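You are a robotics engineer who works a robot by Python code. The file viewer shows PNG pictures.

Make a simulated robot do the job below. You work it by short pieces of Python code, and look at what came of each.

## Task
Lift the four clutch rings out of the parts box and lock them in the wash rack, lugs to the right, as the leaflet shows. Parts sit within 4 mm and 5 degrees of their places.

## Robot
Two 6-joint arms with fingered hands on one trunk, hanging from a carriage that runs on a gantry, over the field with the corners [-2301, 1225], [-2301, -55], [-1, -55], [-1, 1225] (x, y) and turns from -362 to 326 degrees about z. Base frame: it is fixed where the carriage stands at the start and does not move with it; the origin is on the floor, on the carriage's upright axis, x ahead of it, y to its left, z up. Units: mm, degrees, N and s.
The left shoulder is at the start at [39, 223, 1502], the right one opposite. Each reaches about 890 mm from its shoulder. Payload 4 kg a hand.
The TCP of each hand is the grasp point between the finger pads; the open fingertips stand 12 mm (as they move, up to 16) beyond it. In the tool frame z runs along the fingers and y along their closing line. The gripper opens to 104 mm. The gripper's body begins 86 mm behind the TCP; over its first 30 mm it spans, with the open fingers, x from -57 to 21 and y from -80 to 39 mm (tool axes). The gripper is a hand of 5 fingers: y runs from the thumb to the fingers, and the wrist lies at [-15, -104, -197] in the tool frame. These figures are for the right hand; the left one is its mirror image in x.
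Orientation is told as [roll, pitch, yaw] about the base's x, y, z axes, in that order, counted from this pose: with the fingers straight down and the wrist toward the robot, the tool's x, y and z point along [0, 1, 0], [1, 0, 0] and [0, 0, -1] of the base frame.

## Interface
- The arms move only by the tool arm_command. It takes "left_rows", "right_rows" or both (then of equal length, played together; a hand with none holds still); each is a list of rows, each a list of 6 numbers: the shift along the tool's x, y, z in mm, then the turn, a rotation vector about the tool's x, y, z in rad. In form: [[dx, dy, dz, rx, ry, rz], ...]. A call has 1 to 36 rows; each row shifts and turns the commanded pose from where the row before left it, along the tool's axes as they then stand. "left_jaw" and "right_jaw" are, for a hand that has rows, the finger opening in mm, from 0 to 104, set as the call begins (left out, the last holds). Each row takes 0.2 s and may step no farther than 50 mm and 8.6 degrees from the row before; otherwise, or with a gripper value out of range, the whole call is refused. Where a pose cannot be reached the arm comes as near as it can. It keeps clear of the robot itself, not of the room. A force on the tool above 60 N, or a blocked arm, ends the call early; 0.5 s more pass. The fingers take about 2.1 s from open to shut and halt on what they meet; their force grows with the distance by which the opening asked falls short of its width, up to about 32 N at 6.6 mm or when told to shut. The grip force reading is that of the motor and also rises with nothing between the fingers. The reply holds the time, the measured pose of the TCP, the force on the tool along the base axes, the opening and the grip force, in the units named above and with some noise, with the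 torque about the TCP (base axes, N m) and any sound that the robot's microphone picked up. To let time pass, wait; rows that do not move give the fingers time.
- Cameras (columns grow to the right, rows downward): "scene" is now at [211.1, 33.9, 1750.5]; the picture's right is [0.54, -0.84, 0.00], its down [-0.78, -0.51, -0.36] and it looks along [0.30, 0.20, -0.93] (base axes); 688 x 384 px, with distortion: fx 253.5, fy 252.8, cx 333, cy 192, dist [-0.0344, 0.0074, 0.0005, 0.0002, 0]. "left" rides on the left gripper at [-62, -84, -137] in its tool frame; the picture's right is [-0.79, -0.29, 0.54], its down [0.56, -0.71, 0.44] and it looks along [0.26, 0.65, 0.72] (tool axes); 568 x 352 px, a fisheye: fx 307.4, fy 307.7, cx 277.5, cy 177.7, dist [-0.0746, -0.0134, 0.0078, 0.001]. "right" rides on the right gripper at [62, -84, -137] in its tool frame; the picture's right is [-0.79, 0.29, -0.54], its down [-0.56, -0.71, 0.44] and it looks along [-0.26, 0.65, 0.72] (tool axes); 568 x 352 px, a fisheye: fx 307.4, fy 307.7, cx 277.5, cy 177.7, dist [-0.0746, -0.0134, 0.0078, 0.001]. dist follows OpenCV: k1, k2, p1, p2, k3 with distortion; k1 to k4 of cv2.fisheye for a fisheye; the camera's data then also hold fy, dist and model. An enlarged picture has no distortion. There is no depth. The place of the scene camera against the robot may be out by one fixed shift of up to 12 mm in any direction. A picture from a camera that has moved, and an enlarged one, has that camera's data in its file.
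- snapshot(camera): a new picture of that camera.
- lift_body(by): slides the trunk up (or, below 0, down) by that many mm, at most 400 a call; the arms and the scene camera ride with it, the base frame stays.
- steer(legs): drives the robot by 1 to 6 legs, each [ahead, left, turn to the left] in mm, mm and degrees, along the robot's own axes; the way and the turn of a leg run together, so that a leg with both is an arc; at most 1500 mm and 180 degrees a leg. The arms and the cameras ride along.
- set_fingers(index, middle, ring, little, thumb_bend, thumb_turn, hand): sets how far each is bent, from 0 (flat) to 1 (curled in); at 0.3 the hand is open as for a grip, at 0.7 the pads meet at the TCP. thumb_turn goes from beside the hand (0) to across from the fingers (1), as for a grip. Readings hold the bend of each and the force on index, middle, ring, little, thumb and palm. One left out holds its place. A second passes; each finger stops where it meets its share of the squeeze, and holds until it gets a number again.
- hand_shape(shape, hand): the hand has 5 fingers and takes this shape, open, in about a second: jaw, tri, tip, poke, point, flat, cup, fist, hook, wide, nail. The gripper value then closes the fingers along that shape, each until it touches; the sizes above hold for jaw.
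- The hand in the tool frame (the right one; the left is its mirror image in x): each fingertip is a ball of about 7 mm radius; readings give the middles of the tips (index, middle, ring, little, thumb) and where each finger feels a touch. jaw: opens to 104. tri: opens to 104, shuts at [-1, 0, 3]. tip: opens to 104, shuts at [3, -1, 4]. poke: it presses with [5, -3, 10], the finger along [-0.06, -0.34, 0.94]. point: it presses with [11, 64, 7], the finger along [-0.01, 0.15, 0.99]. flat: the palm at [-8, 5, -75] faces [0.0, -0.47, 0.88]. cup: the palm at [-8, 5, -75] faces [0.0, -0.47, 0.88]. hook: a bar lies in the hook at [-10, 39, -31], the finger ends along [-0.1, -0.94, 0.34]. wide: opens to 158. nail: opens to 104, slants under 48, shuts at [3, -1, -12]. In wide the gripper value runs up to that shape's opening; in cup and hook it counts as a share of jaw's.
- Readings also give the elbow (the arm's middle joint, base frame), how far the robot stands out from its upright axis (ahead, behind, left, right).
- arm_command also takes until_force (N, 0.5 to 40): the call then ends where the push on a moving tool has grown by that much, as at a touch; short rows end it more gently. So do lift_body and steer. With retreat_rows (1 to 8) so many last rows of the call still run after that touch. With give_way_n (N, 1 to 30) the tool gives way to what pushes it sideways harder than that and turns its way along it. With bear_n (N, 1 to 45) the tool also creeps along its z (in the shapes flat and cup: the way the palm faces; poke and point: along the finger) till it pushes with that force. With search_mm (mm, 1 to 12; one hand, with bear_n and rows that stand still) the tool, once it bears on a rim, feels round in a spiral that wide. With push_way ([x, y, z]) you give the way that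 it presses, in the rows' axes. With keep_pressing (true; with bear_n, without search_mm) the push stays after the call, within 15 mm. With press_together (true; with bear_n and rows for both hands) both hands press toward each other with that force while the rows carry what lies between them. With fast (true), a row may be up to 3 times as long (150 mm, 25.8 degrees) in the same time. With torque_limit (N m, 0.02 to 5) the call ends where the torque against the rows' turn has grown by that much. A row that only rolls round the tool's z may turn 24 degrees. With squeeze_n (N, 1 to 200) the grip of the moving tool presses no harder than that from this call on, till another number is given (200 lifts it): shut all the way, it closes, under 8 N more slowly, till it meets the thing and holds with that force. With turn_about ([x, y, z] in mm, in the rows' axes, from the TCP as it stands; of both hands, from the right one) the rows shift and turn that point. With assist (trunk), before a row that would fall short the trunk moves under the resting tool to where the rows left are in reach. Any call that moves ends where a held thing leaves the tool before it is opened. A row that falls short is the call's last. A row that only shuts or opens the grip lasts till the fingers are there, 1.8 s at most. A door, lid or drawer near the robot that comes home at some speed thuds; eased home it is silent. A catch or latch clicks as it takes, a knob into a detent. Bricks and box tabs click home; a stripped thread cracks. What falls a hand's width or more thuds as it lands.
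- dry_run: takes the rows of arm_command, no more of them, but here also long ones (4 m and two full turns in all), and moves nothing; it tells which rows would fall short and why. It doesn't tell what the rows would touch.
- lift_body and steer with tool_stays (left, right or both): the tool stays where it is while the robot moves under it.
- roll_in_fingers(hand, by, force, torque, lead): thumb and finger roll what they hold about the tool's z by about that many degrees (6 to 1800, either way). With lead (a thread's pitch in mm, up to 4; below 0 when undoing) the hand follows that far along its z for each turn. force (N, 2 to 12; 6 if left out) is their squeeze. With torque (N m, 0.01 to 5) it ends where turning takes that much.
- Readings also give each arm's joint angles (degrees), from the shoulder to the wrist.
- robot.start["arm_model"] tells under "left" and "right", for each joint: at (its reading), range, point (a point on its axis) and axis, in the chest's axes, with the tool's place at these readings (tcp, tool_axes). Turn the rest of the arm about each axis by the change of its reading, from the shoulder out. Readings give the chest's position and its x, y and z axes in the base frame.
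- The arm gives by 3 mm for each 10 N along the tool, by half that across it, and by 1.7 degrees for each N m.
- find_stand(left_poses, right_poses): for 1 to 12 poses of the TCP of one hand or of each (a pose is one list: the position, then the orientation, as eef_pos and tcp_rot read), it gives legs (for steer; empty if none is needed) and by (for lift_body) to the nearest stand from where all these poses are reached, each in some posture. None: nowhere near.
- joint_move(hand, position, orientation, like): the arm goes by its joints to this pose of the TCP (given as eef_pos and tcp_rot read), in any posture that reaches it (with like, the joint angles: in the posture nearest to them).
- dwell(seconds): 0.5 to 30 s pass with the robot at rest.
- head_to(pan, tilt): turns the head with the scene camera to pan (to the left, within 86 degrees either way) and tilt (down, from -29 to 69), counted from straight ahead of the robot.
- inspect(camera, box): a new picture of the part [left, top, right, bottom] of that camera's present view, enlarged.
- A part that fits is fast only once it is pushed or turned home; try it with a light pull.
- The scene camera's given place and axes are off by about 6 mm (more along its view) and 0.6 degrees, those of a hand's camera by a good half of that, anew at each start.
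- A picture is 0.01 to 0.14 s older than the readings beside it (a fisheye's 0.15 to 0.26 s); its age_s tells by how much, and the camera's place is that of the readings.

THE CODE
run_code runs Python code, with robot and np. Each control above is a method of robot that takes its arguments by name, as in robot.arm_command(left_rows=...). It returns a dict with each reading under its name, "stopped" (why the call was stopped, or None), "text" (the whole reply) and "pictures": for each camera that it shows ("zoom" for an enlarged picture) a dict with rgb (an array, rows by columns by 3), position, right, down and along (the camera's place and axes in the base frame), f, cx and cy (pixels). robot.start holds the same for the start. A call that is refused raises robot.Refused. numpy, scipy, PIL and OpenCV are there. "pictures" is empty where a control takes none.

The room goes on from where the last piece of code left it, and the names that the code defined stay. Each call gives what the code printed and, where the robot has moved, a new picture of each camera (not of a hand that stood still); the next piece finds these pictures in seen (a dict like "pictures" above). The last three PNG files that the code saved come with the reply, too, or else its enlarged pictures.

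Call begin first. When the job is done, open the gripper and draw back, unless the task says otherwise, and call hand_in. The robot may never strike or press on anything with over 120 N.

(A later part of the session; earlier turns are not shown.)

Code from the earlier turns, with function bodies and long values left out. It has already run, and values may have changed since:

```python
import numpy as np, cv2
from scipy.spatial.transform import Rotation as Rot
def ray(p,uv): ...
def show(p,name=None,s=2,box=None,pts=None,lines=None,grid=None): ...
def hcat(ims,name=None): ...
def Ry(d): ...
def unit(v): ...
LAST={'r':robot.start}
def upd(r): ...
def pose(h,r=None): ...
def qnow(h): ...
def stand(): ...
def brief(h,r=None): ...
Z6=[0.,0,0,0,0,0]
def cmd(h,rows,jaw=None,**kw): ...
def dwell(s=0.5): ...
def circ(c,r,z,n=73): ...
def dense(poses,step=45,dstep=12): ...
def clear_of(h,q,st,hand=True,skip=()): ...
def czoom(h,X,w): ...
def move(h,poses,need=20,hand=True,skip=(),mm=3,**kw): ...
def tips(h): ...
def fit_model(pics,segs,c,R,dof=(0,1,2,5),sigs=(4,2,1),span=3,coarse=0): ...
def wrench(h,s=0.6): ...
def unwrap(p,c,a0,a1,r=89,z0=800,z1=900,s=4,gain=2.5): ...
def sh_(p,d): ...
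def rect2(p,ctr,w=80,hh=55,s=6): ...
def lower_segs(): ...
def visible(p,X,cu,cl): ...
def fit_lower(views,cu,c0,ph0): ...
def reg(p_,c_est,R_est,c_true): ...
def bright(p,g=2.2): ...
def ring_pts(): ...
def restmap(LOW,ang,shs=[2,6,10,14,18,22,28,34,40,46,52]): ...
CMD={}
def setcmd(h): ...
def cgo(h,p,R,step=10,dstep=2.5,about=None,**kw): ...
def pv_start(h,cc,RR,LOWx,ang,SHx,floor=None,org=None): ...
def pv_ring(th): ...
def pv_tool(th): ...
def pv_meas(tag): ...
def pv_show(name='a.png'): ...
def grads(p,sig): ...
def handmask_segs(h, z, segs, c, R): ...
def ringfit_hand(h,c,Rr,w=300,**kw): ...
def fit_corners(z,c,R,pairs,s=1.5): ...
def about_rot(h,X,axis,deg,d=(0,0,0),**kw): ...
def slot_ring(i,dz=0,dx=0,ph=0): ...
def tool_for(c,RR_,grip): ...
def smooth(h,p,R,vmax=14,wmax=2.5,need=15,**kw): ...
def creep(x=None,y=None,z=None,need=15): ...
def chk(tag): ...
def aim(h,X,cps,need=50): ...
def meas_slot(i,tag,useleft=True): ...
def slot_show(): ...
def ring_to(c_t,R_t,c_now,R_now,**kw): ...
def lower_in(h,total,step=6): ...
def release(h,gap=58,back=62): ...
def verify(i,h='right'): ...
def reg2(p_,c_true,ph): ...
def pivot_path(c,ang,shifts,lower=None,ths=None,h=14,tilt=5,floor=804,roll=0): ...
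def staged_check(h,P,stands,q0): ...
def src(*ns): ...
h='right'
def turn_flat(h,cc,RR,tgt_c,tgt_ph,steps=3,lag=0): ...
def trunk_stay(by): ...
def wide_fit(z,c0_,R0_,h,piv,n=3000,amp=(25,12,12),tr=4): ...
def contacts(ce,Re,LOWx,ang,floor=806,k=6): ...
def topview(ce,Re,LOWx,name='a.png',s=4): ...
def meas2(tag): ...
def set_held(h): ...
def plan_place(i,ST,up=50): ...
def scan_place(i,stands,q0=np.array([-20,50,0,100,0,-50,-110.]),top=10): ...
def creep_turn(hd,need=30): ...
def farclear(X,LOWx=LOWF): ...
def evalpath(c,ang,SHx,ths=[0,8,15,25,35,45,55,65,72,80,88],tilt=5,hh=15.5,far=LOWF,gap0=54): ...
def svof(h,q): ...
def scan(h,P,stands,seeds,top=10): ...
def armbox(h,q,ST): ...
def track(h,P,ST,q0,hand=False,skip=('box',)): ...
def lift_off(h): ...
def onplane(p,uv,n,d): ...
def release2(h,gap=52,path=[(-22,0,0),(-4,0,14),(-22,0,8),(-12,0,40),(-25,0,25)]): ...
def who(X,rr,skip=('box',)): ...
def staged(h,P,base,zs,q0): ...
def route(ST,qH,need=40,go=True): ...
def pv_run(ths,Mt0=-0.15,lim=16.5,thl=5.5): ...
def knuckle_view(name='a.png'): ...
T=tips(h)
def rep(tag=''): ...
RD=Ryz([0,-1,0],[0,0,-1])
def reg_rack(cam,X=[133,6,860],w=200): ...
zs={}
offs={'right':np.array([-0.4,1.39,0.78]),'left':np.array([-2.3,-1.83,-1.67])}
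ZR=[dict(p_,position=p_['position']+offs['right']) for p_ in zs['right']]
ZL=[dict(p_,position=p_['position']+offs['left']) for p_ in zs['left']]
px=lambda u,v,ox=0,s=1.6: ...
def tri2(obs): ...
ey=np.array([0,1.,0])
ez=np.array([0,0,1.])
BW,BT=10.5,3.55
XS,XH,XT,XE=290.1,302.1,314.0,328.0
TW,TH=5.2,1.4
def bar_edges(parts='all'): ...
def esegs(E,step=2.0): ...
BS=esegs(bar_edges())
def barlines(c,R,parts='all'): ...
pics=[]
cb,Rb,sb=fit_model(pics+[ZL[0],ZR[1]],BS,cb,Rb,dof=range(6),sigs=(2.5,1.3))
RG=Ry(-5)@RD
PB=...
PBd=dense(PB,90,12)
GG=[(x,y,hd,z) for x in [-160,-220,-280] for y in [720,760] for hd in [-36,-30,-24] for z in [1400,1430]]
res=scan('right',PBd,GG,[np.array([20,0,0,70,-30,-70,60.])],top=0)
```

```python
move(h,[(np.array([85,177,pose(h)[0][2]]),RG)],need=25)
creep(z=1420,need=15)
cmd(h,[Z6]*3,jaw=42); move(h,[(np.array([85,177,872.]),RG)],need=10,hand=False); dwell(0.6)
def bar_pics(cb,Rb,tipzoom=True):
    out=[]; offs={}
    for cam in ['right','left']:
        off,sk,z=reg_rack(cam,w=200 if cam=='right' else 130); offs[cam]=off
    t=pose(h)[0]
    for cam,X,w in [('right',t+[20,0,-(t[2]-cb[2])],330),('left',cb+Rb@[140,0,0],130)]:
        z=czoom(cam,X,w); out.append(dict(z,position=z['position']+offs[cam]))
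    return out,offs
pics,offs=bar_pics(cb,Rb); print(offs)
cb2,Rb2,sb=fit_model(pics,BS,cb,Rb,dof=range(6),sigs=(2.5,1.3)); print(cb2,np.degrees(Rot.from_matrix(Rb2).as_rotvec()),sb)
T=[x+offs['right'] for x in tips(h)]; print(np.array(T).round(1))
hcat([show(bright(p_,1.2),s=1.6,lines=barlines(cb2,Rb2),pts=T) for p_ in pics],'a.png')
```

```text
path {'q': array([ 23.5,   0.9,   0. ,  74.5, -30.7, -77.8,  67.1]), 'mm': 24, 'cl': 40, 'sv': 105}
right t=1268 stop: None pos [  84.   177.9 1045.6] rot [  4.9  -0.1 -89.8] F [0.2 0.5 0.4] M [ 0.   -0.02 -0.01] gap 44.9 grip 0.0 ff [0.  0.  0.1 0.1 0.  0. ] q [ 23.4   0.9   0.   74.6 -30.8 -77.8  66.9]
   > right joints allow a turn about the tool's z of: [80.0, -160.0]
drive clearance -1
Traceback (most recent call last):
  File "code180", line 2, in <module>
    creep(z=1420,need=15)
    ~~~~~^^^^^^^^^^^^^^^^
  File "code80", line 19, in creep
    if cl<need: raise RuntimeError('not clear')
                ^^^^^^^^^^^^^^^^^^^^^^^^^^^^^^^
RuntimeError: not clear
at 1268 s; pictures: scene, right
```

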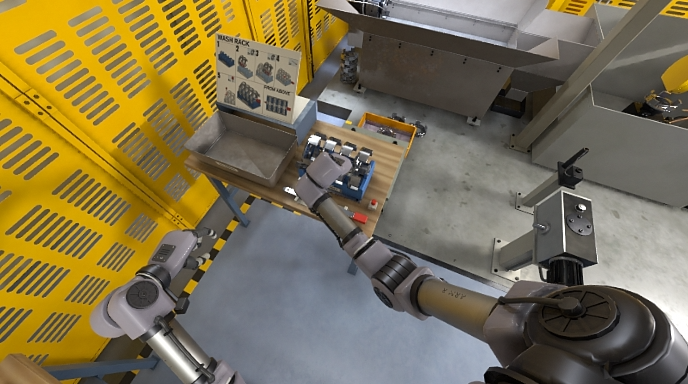

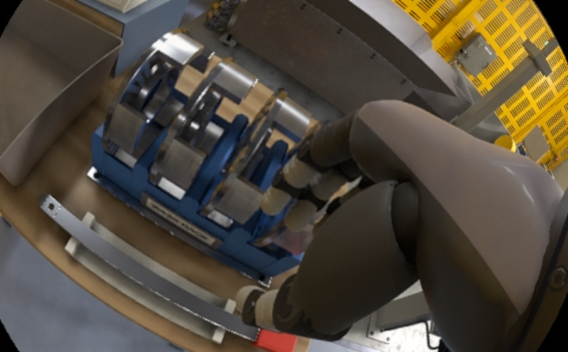

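```python
r=upd(robot.lift_body(by=float(1420-stand()[3]),until_force=5)); print(r['stopped'],stand())
cmd(h,[Z6]*3,jaw=40); setcmd(h)
r=cgo(h,np.array([85,177,872.]),RG,step=6,until_force=4); print(r['stopped']); dwell(0.6)
def bar_pics(cb,Rb,tipzoom=True):
    out=[]; offs={}
    for cam in ['right','left']:
        off,sk,z=reg_rack(cam,w=260 if cam=='right' else 130); offs[cam]=off
    t=pose(h)[0]
    for cam,X,w in [('right',t+[20,0,-(t[2]-cb[2])],330),('left',cb+Rb@[140,0,0],130)]:
        z=czoom(cam,X,w); out.append(dict(z,position=z['position']+offs[cam]))
    return out,offs
pics,offs=bar_pics(cb,Rb); print(offs)
cb2,Rb2,sb=fit_model(pics,BS,cb,Rb,dof=range(6),sigs=(2.5,1.3)); print(cb2,np.degrees(Rot.from_matrix(Rb2).as_rotvec()),sb)
T=[x+offs['right'] for x in tips(h)]; print(np.array(T).round(1))
hcat([show(bright(p_,1.2),s=1.6,lines=barlines(cb2,Rb2),pts=T) for p_ in pics],'a.png')
```

```text
None (-285.5, 757.6, np.float64(-25.581089447313094), 1420.0)
None
{'right': array([-0.33,  2.03,  0.4 ]), 'left': array([-1.75, -2.5 , -0.61])}
[-14.59 178.24 823.95] [-0.78  0.21 -0.24] 0.7698620596476919
[[ 93.5 150.3 869.8]
 [ 76.3 150.3 868.3]
 [ 56.6 149.4 871.2]
 [ 36.1 149.2 880.3]
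 [ 85.6 205.  870.5]]
at 1279 s; pictures: scene, right, left, a.png
```

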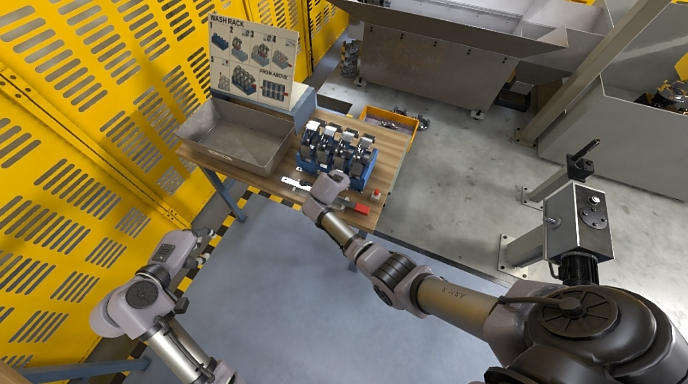

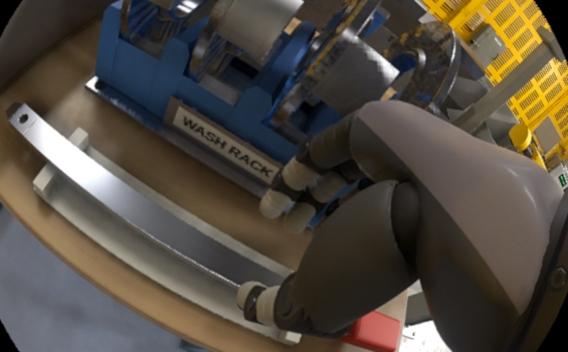

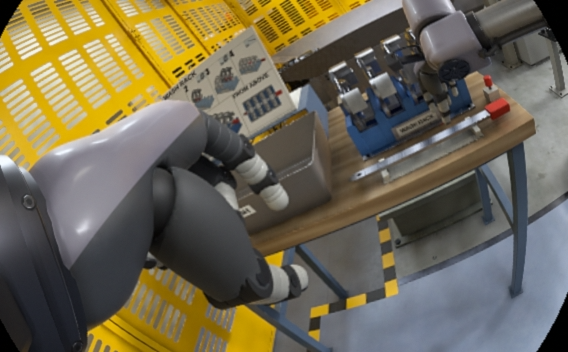

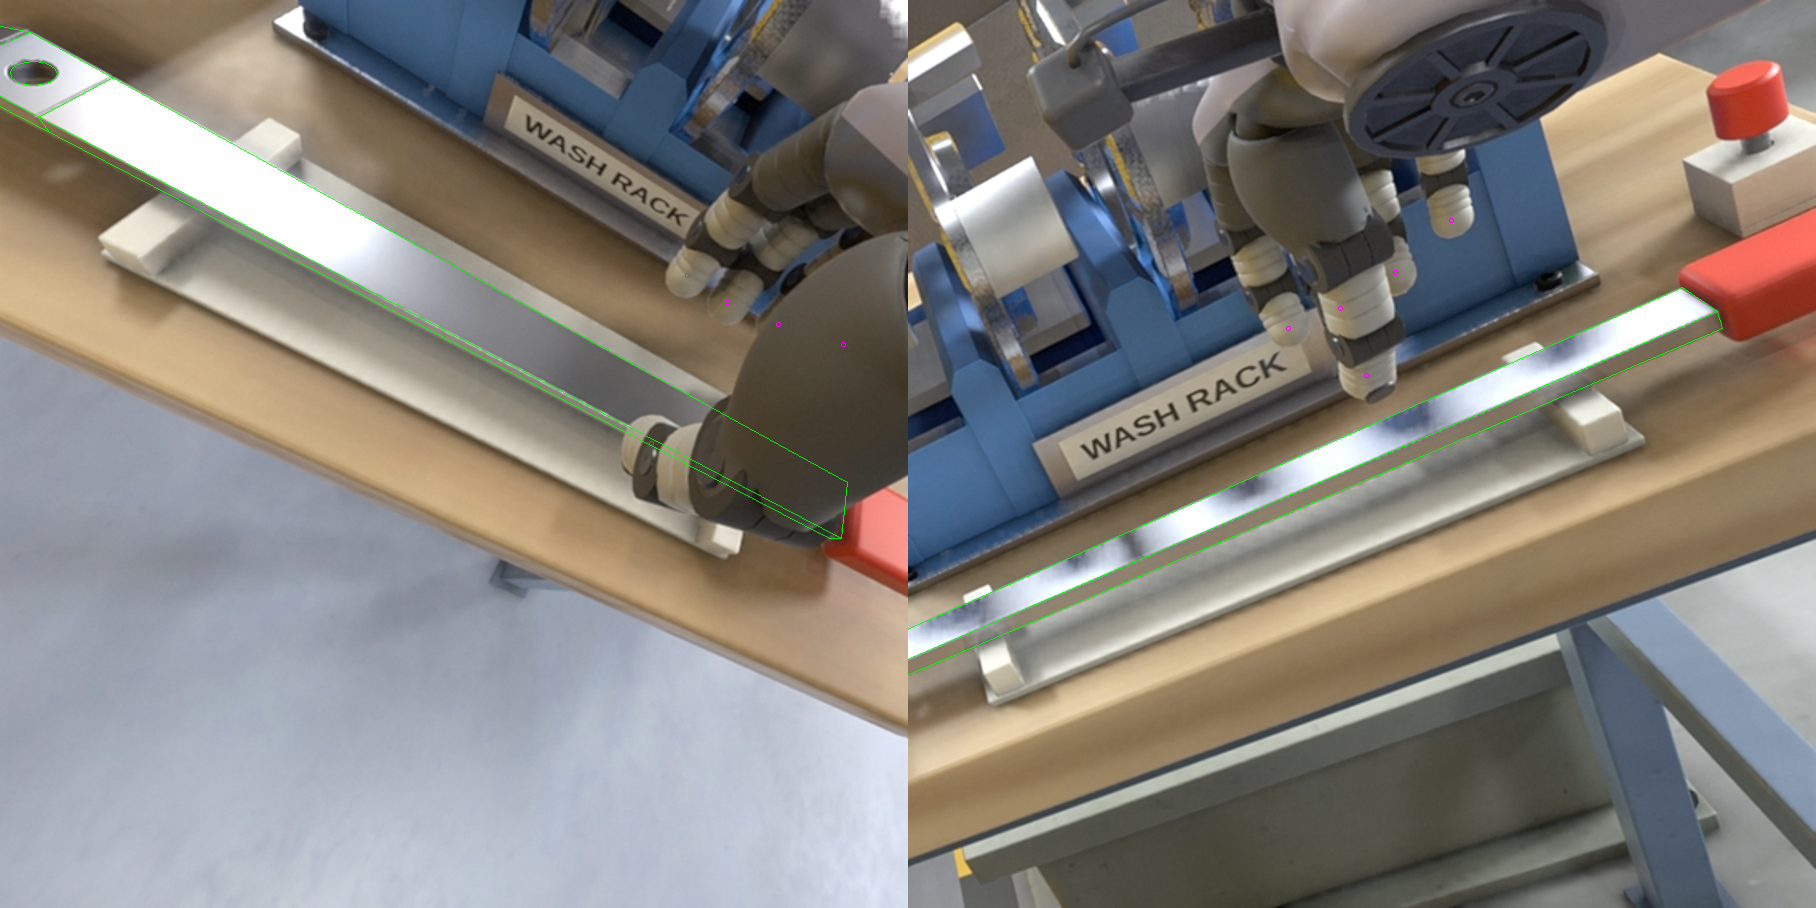

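```python
cb,Rb=cb2,Rb2
r=cgo(h,CMD[h][0]+[0,0.2,-46.7],CMD[h][1],step=4,until_force=3); print(r['stopped']); dwell(0.5)
T=np.array(tips(h))+offs['right']; print(T.round(1))
dz=823.4-T[[0,1,2,4],2].mean(); print(dz)
if abs(dz)>0.9: cgo(h,CMD[h][0]+[0,0,dz*0.7],CMD[h][1],step=1)
cmd(h,[Z6]*8,jaw=0,squeeze_n=20); F0=rep('grip'); brief(h)
pics,offs=bar_pics(cb,Rb); print(offs)
cb2,Rb2,sb=fit_model(pics,BS,cb,Rb,dof=range(6),sigs=(2.5,1.3)); print(cb2,np.degrees(Rot.from_matrix(Rb2).as_rotvec()),sb)
T=[x+offs['right'] for x in tips(h)]; print(((np.array(T)-cb2)@Rb2).round(1))
zl=czoom('left',[70,177,830],50)
hcat([show(bright(pics[0],1.2),s=1.6,lines=barlines(cb2,Rb2),pts=T),show(bright(zl,1.2),s=1.6)],'a.png')
```

```text
None
[[ 93.7 151.4 822.9]
 [ 76.5 151.4 821.4]
 [ 56.8 150.5 824.3]
 [ 36.3 150.3 833.4]
 [ 85.8 206.1 823.6]]
0.3555706987509666
grip [ 86.1 176.7 825.6] [ 0.2  0.2 -0.1] [-0.02 -0.02 -0.04] [10.9, 5.7, 1.6, 0.0, 18.3, 0.1] [[7.5, 10.6, 4.0], [-9.8, 11.0, 3.5], [-27.0, 10.9, 0.4], None, [-0.3, -11.0, 1.6]]
right t=1286 stop: None pos [ 86.1 176.7 825.6] rot [  5.2   0.1 -89.8] F [ 0.4 -0.7  1.1] M [-0.02  0.02  0.04] gap 17.3 grip 20.2 ff [10.9  5.7  1.6  0.  18.3  0.1] q [ 26.8   1.2   0.   41.6 -38.  -52.8  85. ]
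{'right': array([-0.09, -0.46,  0.8 ]), 'left': array([-1.75, -1.68, -0.27])}
[-16.53 176.84 821.49] [-2.22  0.19 -0.45] 0.6020474823163289
[[110.7 -14.7   1.4]
 [ 93.6 -15.9  -0.6]
 [ 76.  -16.    1.9]
 [ 55.6 -12.6  12.6]
 [101.8  15.5   3.8]]
at 1286 s; pictures: scene, right, a.png
```

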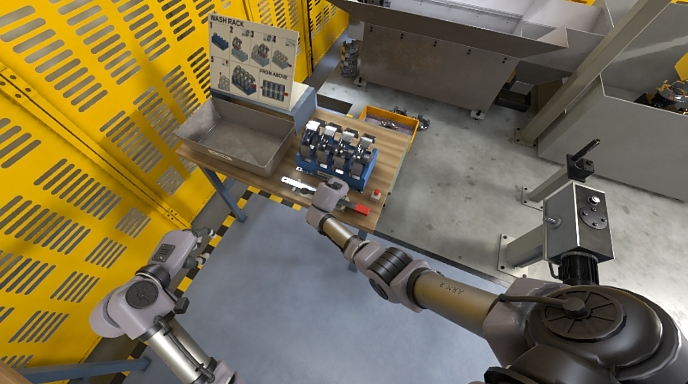

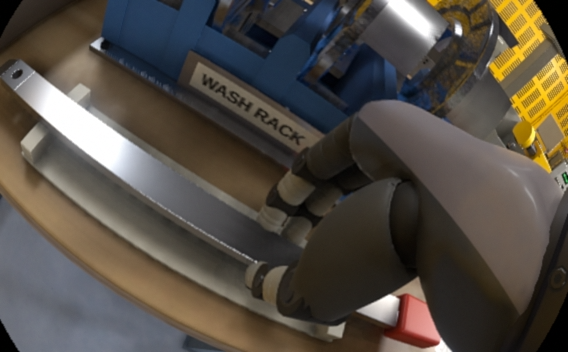

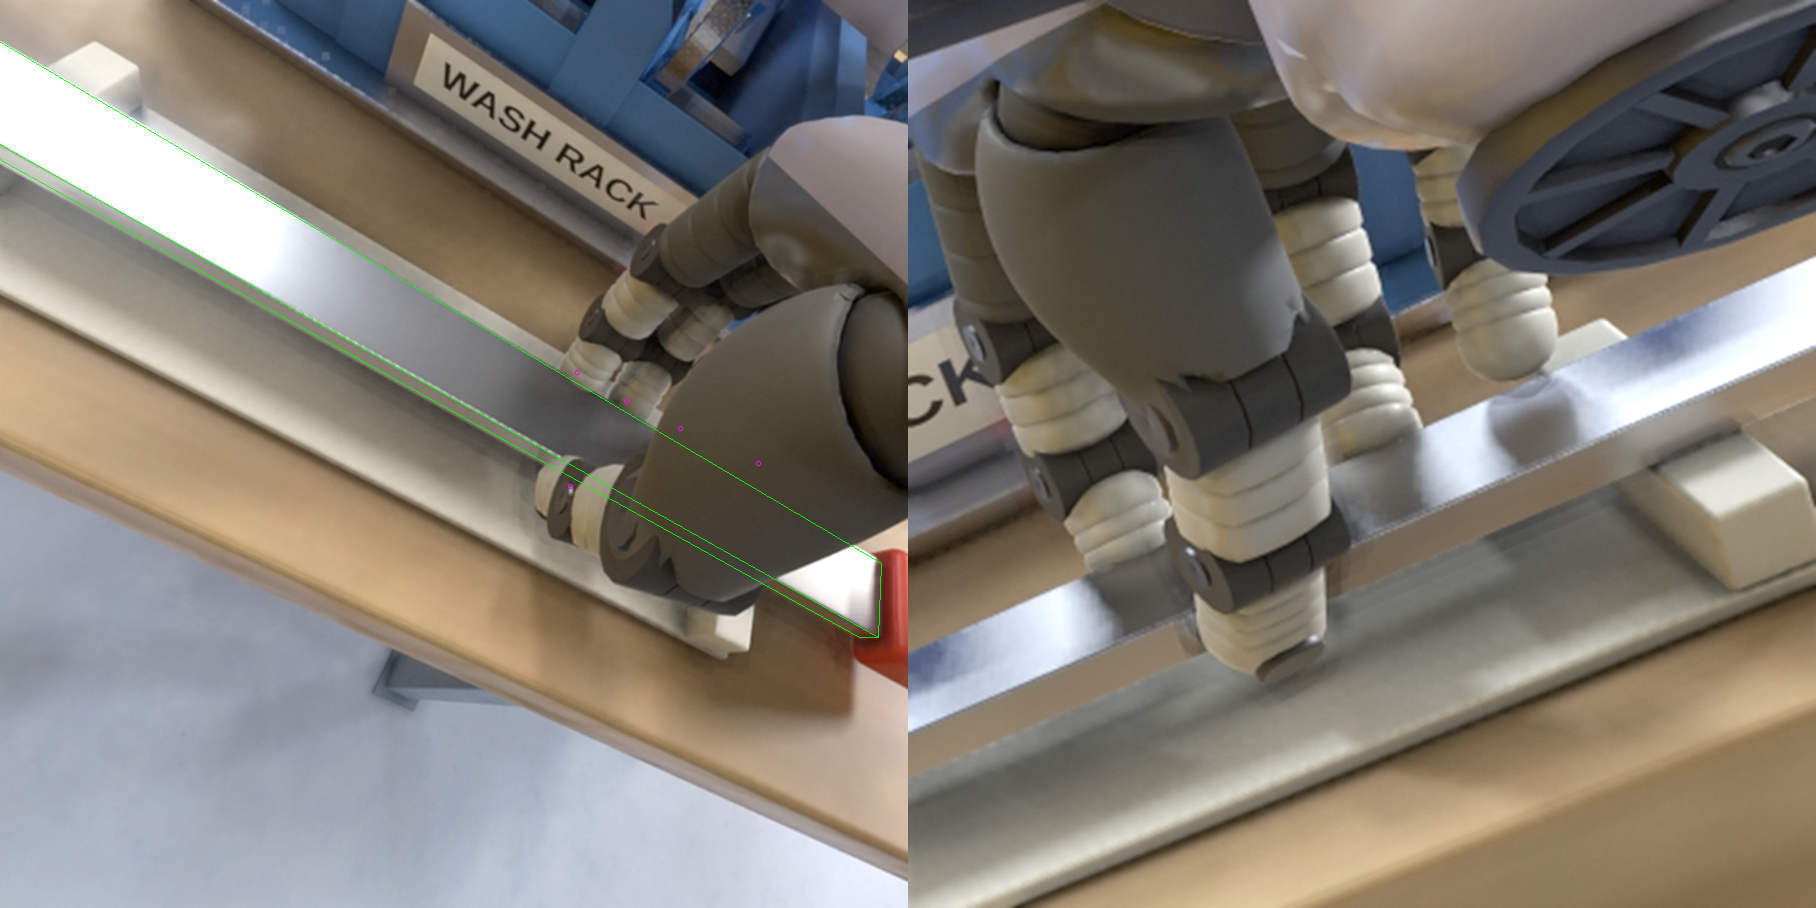

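```python
cmd(h,[Z6]*4,jaw=0,squeeze_n=200); rep('full')
def bar_meas(tag='',name=None):
    global cb,Rb,offs
    t,R=pose(h); c0=t+R@BG[0]; R0=R@BG[1]; pics,offs=bar_pics(c0,R0)
    cb,Rb,sb=fit_model(pics,BS,c0+offs['right'],R0,dof=range(6),sigs=(4,2.5,1.3)); t,R=pose(h); t=t+offs['right']
    BG[:]=[R.T@(cb-t),R.T@Rb]; T=np.array(tips(h))+offs['right']
    print(tag,'bar',cb.round(1),'rot',np.degrees(Rot.from_matrix(Rb).as_rotvec()).round(1),'tip',(cb+Rb@[XE,0,0]).round(1),'s %.2f'%sb,'tips z',((T-cb)@Rb)[:,2].round(1))
    if name: hcat([show(bright(p_,1.2),s=1.6,lines=barlines(cb,Rb)) for p_ in pics],name)
t,R=pose(h); BG=[R.T@(cb-t),R.T@Rb]
for k in range(3):
    cgo(h,CMD[h][0]+[0,0,2.5],CMD[h][1],step=1); F,M,R=wrench(h,1.5); print(F,M,LAST['r']['right_finger forces'])
    bar_meas('up %d'%k,'a.png')
```

```text
full [ 86.2 176.6 825.8] [ 0.4 -0.2  0.1] [-0.04  0.04 -0.01] [17.4, 9.0, 3.5, 0.0, 29.8, 0.0] [[7.5, 11.2, 3.6], [-9.5, 10.7, 4.1], [-27.2, 11.3, 0.4], None, [0.6, -11.2, 1.5]]
[-0.44  0.09 -4.19] [ 0.01 -0.05 -0.04] [17.3, 8.6, 3.4, 0.0, 29.2, 0.0]
up 0 bar [-16.6 179.  821.7] rot [-1.8 -0.1 -1. ] tip [311.3 173.3 822.2] s 0.62 tips z [ 1.8  0.5  2.4 13.1  4. ]
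[ 0.11  0.12 -4.32] [-0.02 -0.04  0.01] [18.0, 7.9, 3.0, 0.1, 28.8, 0.0]
up 1 bar [-15.1 181.5 822. ] rot [-1.3 -1.7 -1.8] tip [312.6 171.5 831.6] s 0.63 tips z [-0.2 -1.   1.7 12.6  2.4]
[-0.02  0.31 -4.26] [-0.02 -0.04 -0.01] [17.9, 7.8, 3.1, 0.0, 28.6, 0.1]
up 2 bar [-13.3 182.3 823.7] rot [-1.1 -2.7 -1.7] tip [314.1 172.4 839.4] s 0.67 tips z [-0.8 -1.3  1.7 12.9  1.8]
at 1294 s; pictures: scene, right, a.png
```

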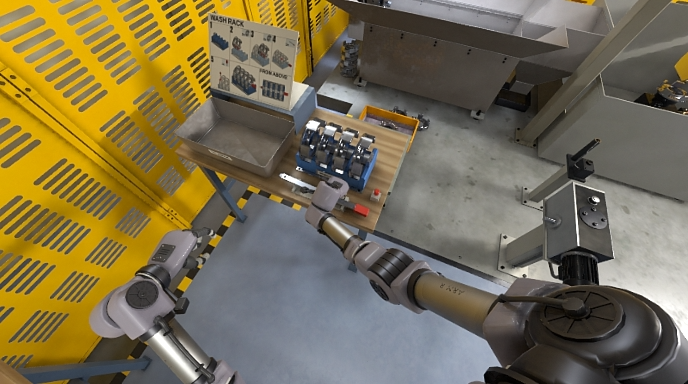

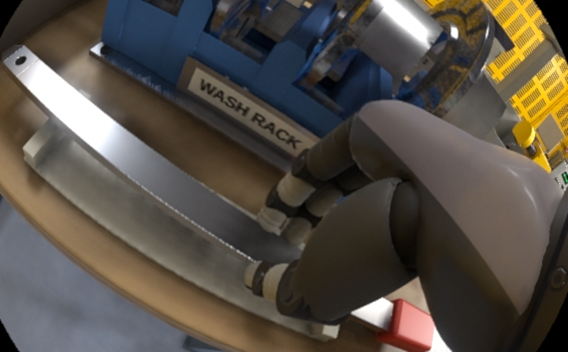

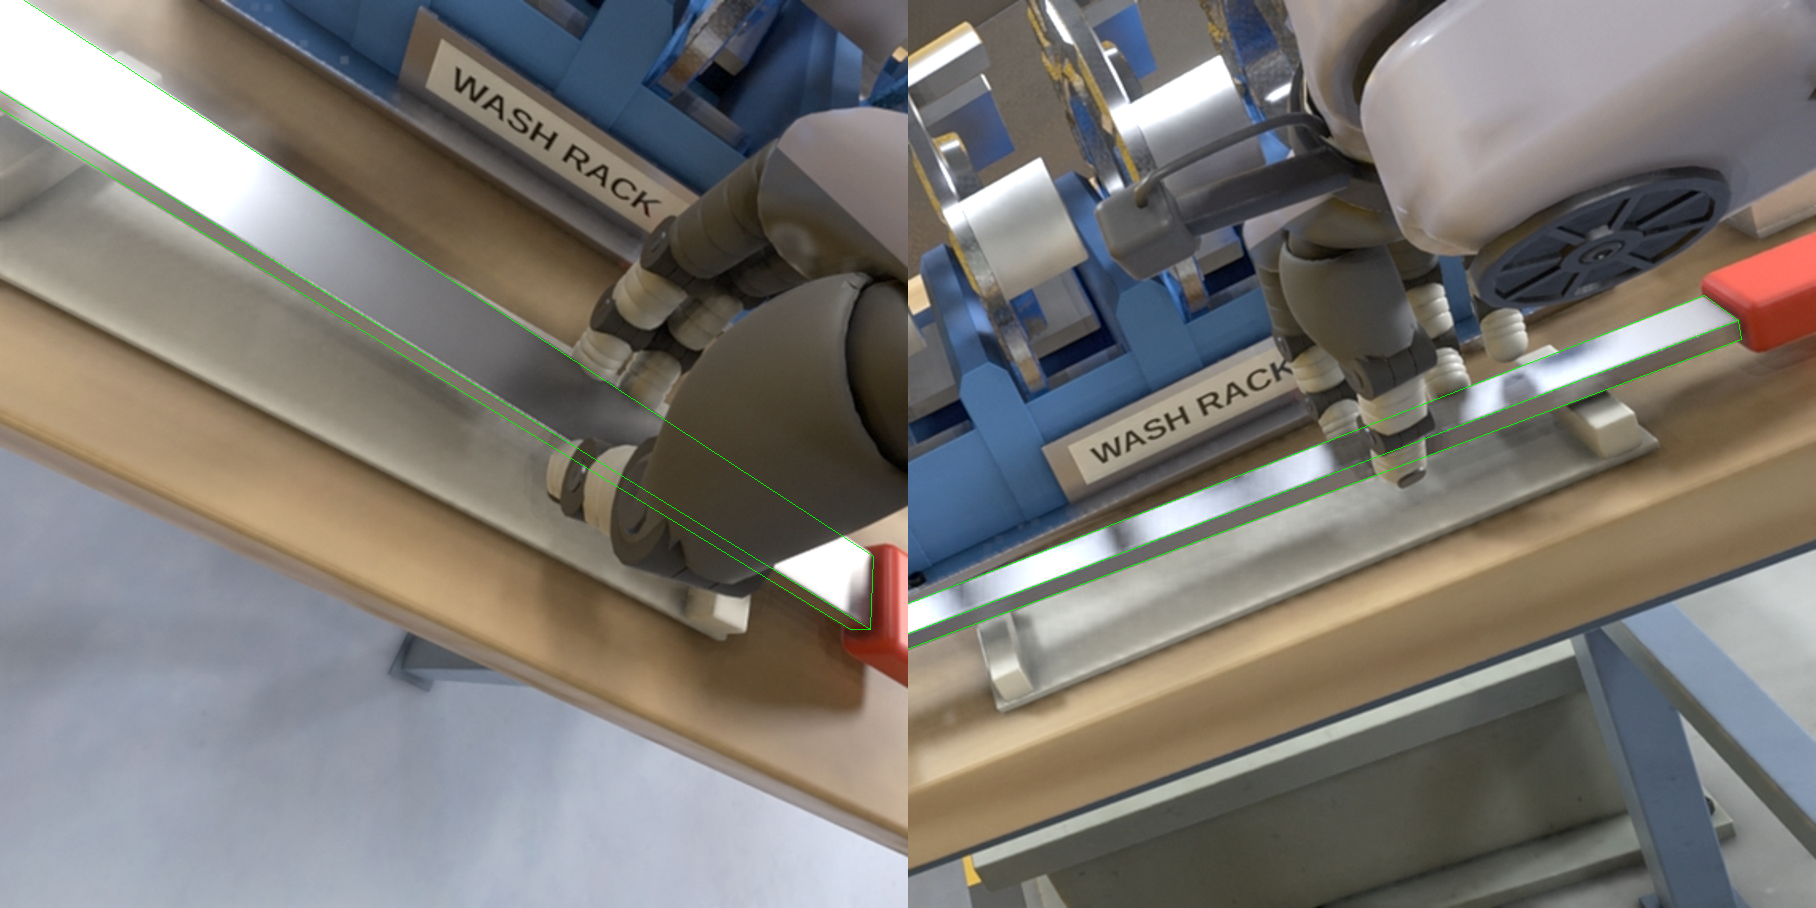

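```python
for k in range(3):
    cgo(h,CMD[h][0]+[0,0,3.5],CMD[h][1],step=1); Fs=[];Ms=[]
    for j in range(4):
        F,M,R=wrench(h,0.5); Fs.append(F); Ms.append(M)
    print(np.mean(Fs,0).round(2),np.mean(Ms,0).round(3),LAST['r']['right_finger forces'])
    bar_meas('up %d'%k,'a.png')
```

```text
[ 0.06 -0.02 -4.55] [ 0.   -0.07 -0.01] [17.3, 8.4, 2.8, 0.0, 28.6, 0.1]
up 0 bar [-14.7 181.8 825. ] rot [-1.5 -3.5 -2. ] tip [312.5 170.8 845.4] s 0.66 tips z [-0.4 -0.6  2.6 14.1  1.6]
[ 0.13 -0.   -4.7 ] [-0.01 -0.05  0.02] [17.1, 9.4, 2.6, 0.1, 29.1, 0.0]
up 1 bar [-17.5 180.1 825.7] rot [-2.1 -4.3 -1.4] tip [309.5 172.8 850.3] s 0.65 tips z [ 0.4  0.4  3.8 15.6  2.8]
[ 0.07 -0.02 -4.67] [ 0.02 -0.07  0.01] [16.9, 10.3, 2.6, 0.0, 29.8, 0.0]
up 2 bar [-16.1 181.5 831.1] rot [-2.4 -4.1 -1.4] tip [310.9 173.9 854.8] s 0.66 tips z [-0.7  0.2  2.6 14.4  1.9]
at 1304 s; pictures: scene, right, a.png
```

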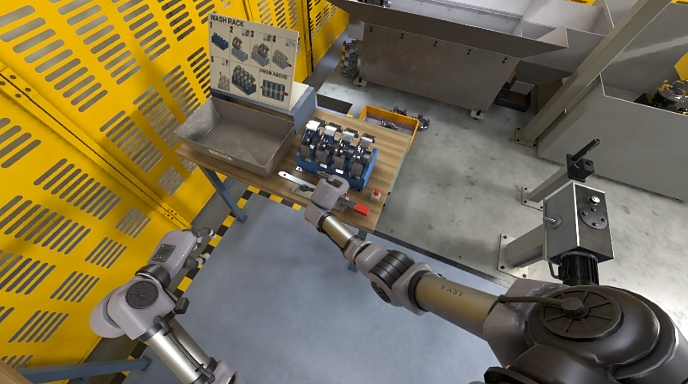

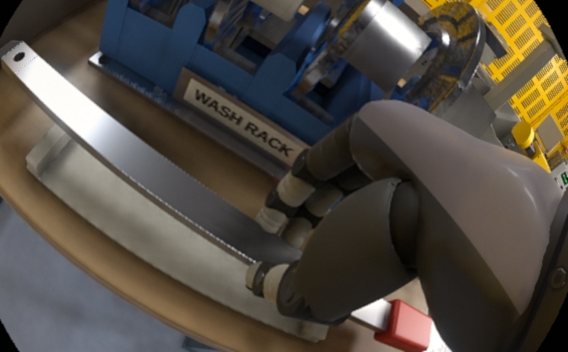

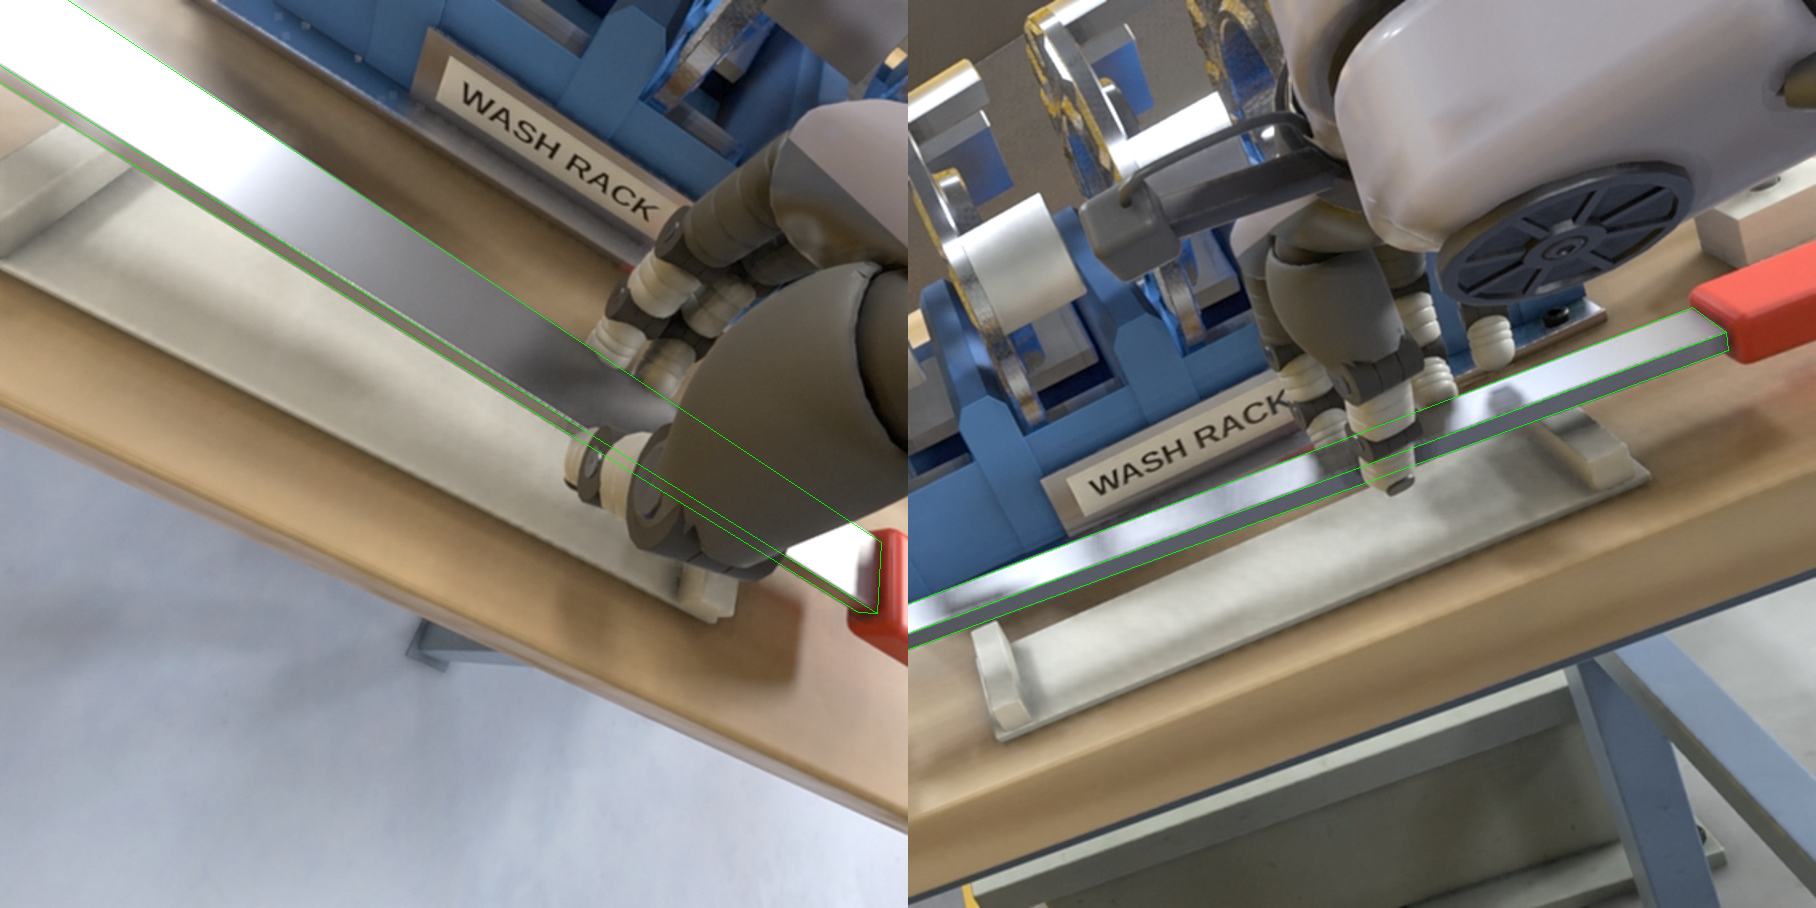

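```python
for k in range(9):
    cgo(h,CMD[h][0]+[0,0,-2.5 if k<6 else -1.5],CMD[h][1],step=1); F,M,R=wrench(h,0.5); print(pose(h)[0][2],F.round(1),M.round(2))
    if F[2]>-1.0: break
cmd(h,[Z6]*6,jaw=40); rep('open')
cgo(h,CMD[h][0]+[-14,0,0],CMD[h][1],step=3,until_force=3); dwell(0.6)
pics,offs=bar_pics(np.array([-15.5,178,823.5]),np.eye(3))
cb,Rb,sb=fit_model(pics,BS,np.array([-15.5,178,823.5]),np.eye(3),dof=range(6),sigs=(4,2.5,1.3)); print(cb,np.degrees(Rot.from_matrix(Rb).as_rotvec()),sb,offs)
T=np.array(tips(h))+offs['right']; print(((T-cb)@Rb).round(1),(pose(h)[0]+offs['right']-cb)@Rb)
hcat([show(bright(p_,1.2),s=1.6,lines=barlines(cb,Rb),pts=list(T)) for p_ in pics],'a.png')
```

```text
839.7 [ 0.  -0.1 -4.4] [ 0.01 -0.06  0.01]
837.5 [ 0.  -0.1 -4.2] [ 0.01 -0.07  0.02]
836.3 [-0.1  0.  -4.5] [ 0.02 -0.09 -0.01]
834.0 [-0.5  0.  -4.4] [-0.03 -0.05 -0.01]
831.5 [ 0.2 -0.2 -3.5] [ 0.    0.02 -0.04]
828.9 [ 0.2  0.1 -3.1] [-0.02  0.01  0.01]
827.8 [-0.1  0.1 -3. ] [-0.04  0.04 -0.02]
826.5 [ 0.6  0.  -3. ] [-0.03  0.05  0.  ]
825.9 [-0.   0.6 -0.1] [-0.03  0.02 -0.02]
open [ 87.7 177.8 826.8] [-0.1 -0.3 -0. ] [-0.01 -0.01 -0.01] [0.0, 0.1, 0.0, 0.1, 0.0, 0.1] None
[-15.69 182.72 823.58] [-1.1   0.36 -1.86] 0.6074436988672187 {'right': array([-1.02, -0.23,  0.82]), 'left': array([-1.81, -1.39, -1.93])}
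[[ 97.2 -29.5  -0.5]
 [ 79.3 -29.2  -2.5]
 [ 60.  -30.9  -1.2]
 [ 38.4 -33.    8.5]
 [ 86.7  25.3  -0.3]] [87.58 -2.45  2.31]
at 1323 s; pictures: scene, right, a.png
```

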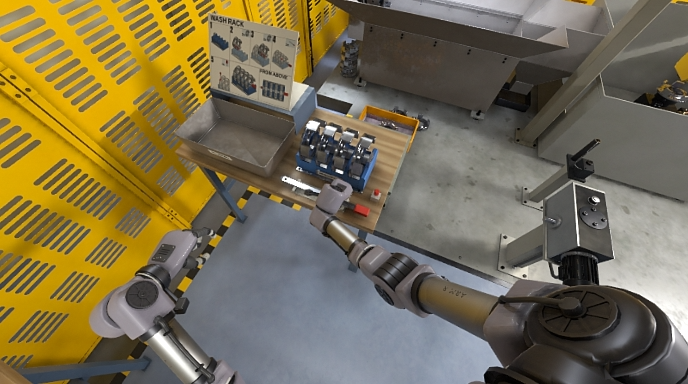

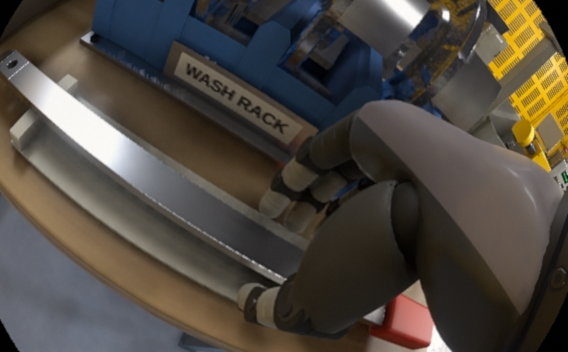

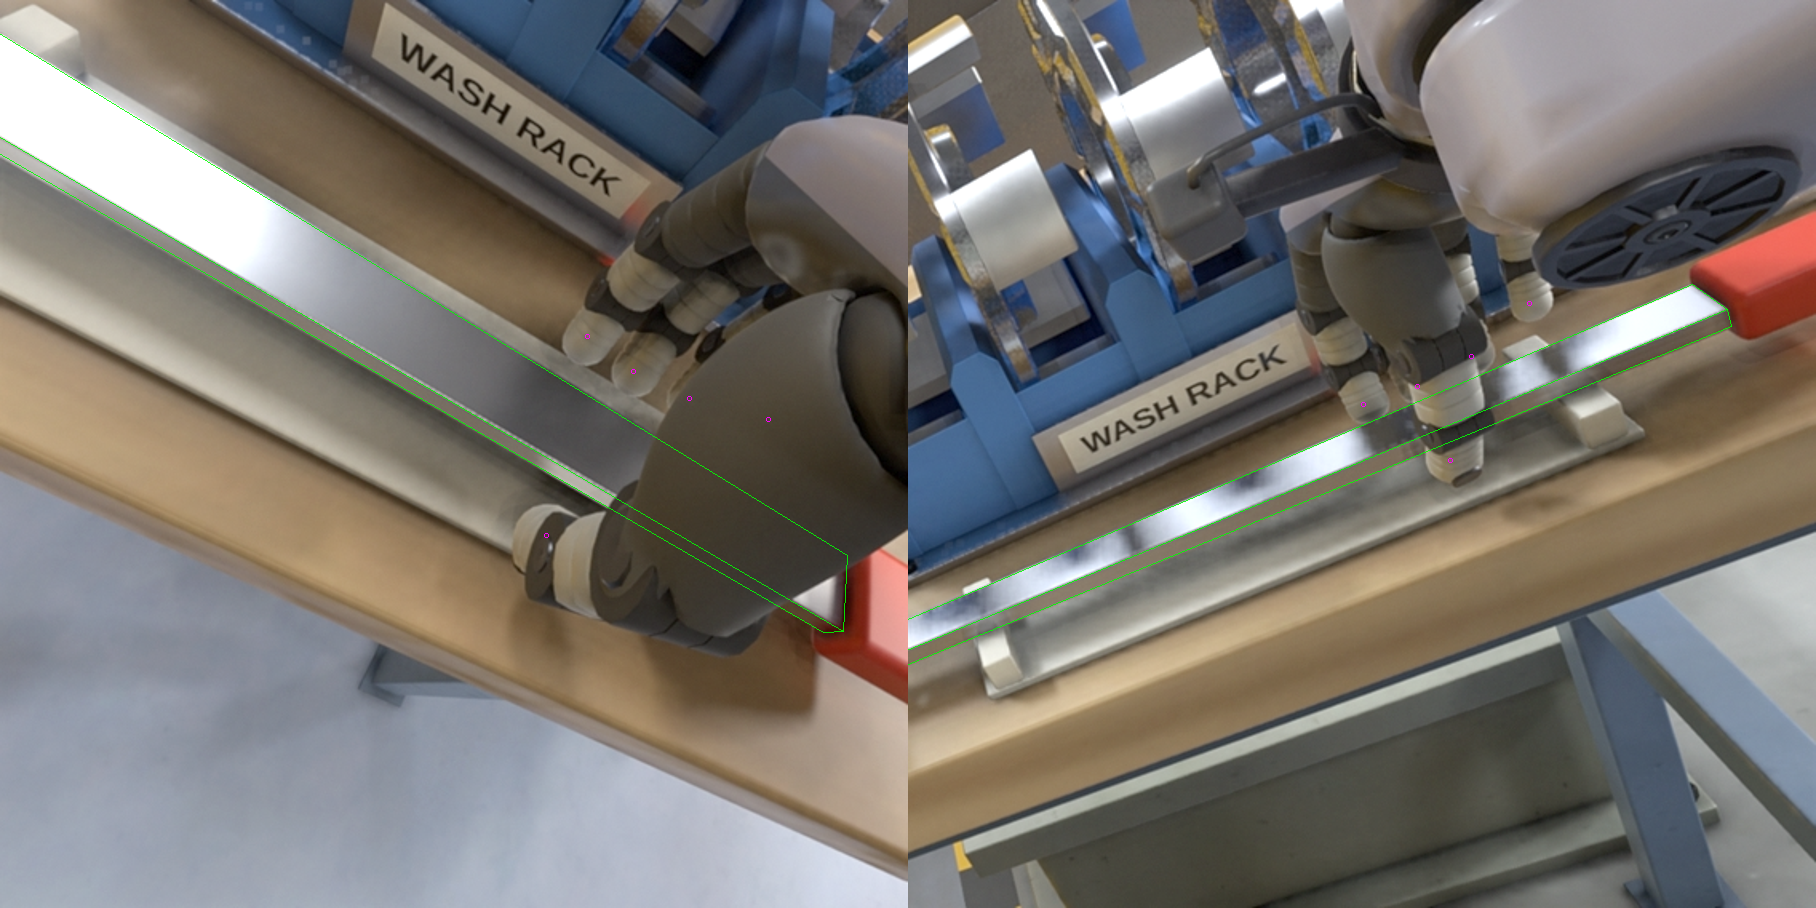

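```python
cgo(h,CMD[h][0]+[-0.5,2,0],CMD[h][1],step=1)
cmd(h,[Z6]*6,jaw=0,squeeze_n=20); cmd(h,[Z6]*4,jaw=0,squeeze_n=200); rep('grip')
t,R=pose(h); BG=[R.T@(cb-t-offs['right']),R.T@Rb]
for d in [5,15]:
    cgo(h,CMD[h][0]+[0,0,d],CMD[h][1],step=1.5); Fs=[];Ms=[]
    for j in range(4):
        F,M,R=wrench(h,0.5); Fs.append(F); Ms.append(M)
    print(np.mean(Fs,0).round(2),np.mean(Ms,0).round(3),LAST['r']['right_finger forces'])
    bar_meas('up','a.png')
```

```text
grip [ 72.3 177.8 825. ] [1.  0.1 0.1] [-0.05 -0.01 -0.01] [15.0, 10.4, 4.2, 0.0, 29.5, 0.0] [[7.0, 11.4, 2.9], [-10.4, 10.7, 4.2], [-26.4, 10.1, 0.2], None, [-0.8, -11.0, 2.1]]
[-0.09 -0.23 -4.69] [ 0.   -0.01  0.  ] [14.7, 11.1, 3.6, 0.0, 29.5, 0.0]
up bar [-16.8 184.6 827.1] rot [-0.6  0.9 -2.3] tip [310.9 171.2 822.1] s 0.63 tips z [-0.  -2.9 -1.2  9.   0.2]
[-0.04  0.07 -4.6 ] [0.01 0.01 0.  ] [14.6, 11.9, 3.2, 0.0, 29.6, 0.1]
up bar [-16.5 186.9 843.8] rot [-1.7  1.1 -3.9] tip [310.6 164.4 837.9] s 0.68 tips z [-0.1 -2.9 -1.2  8.8 -0.1]
at 1335 s; pictures: scene, right, a.png
```

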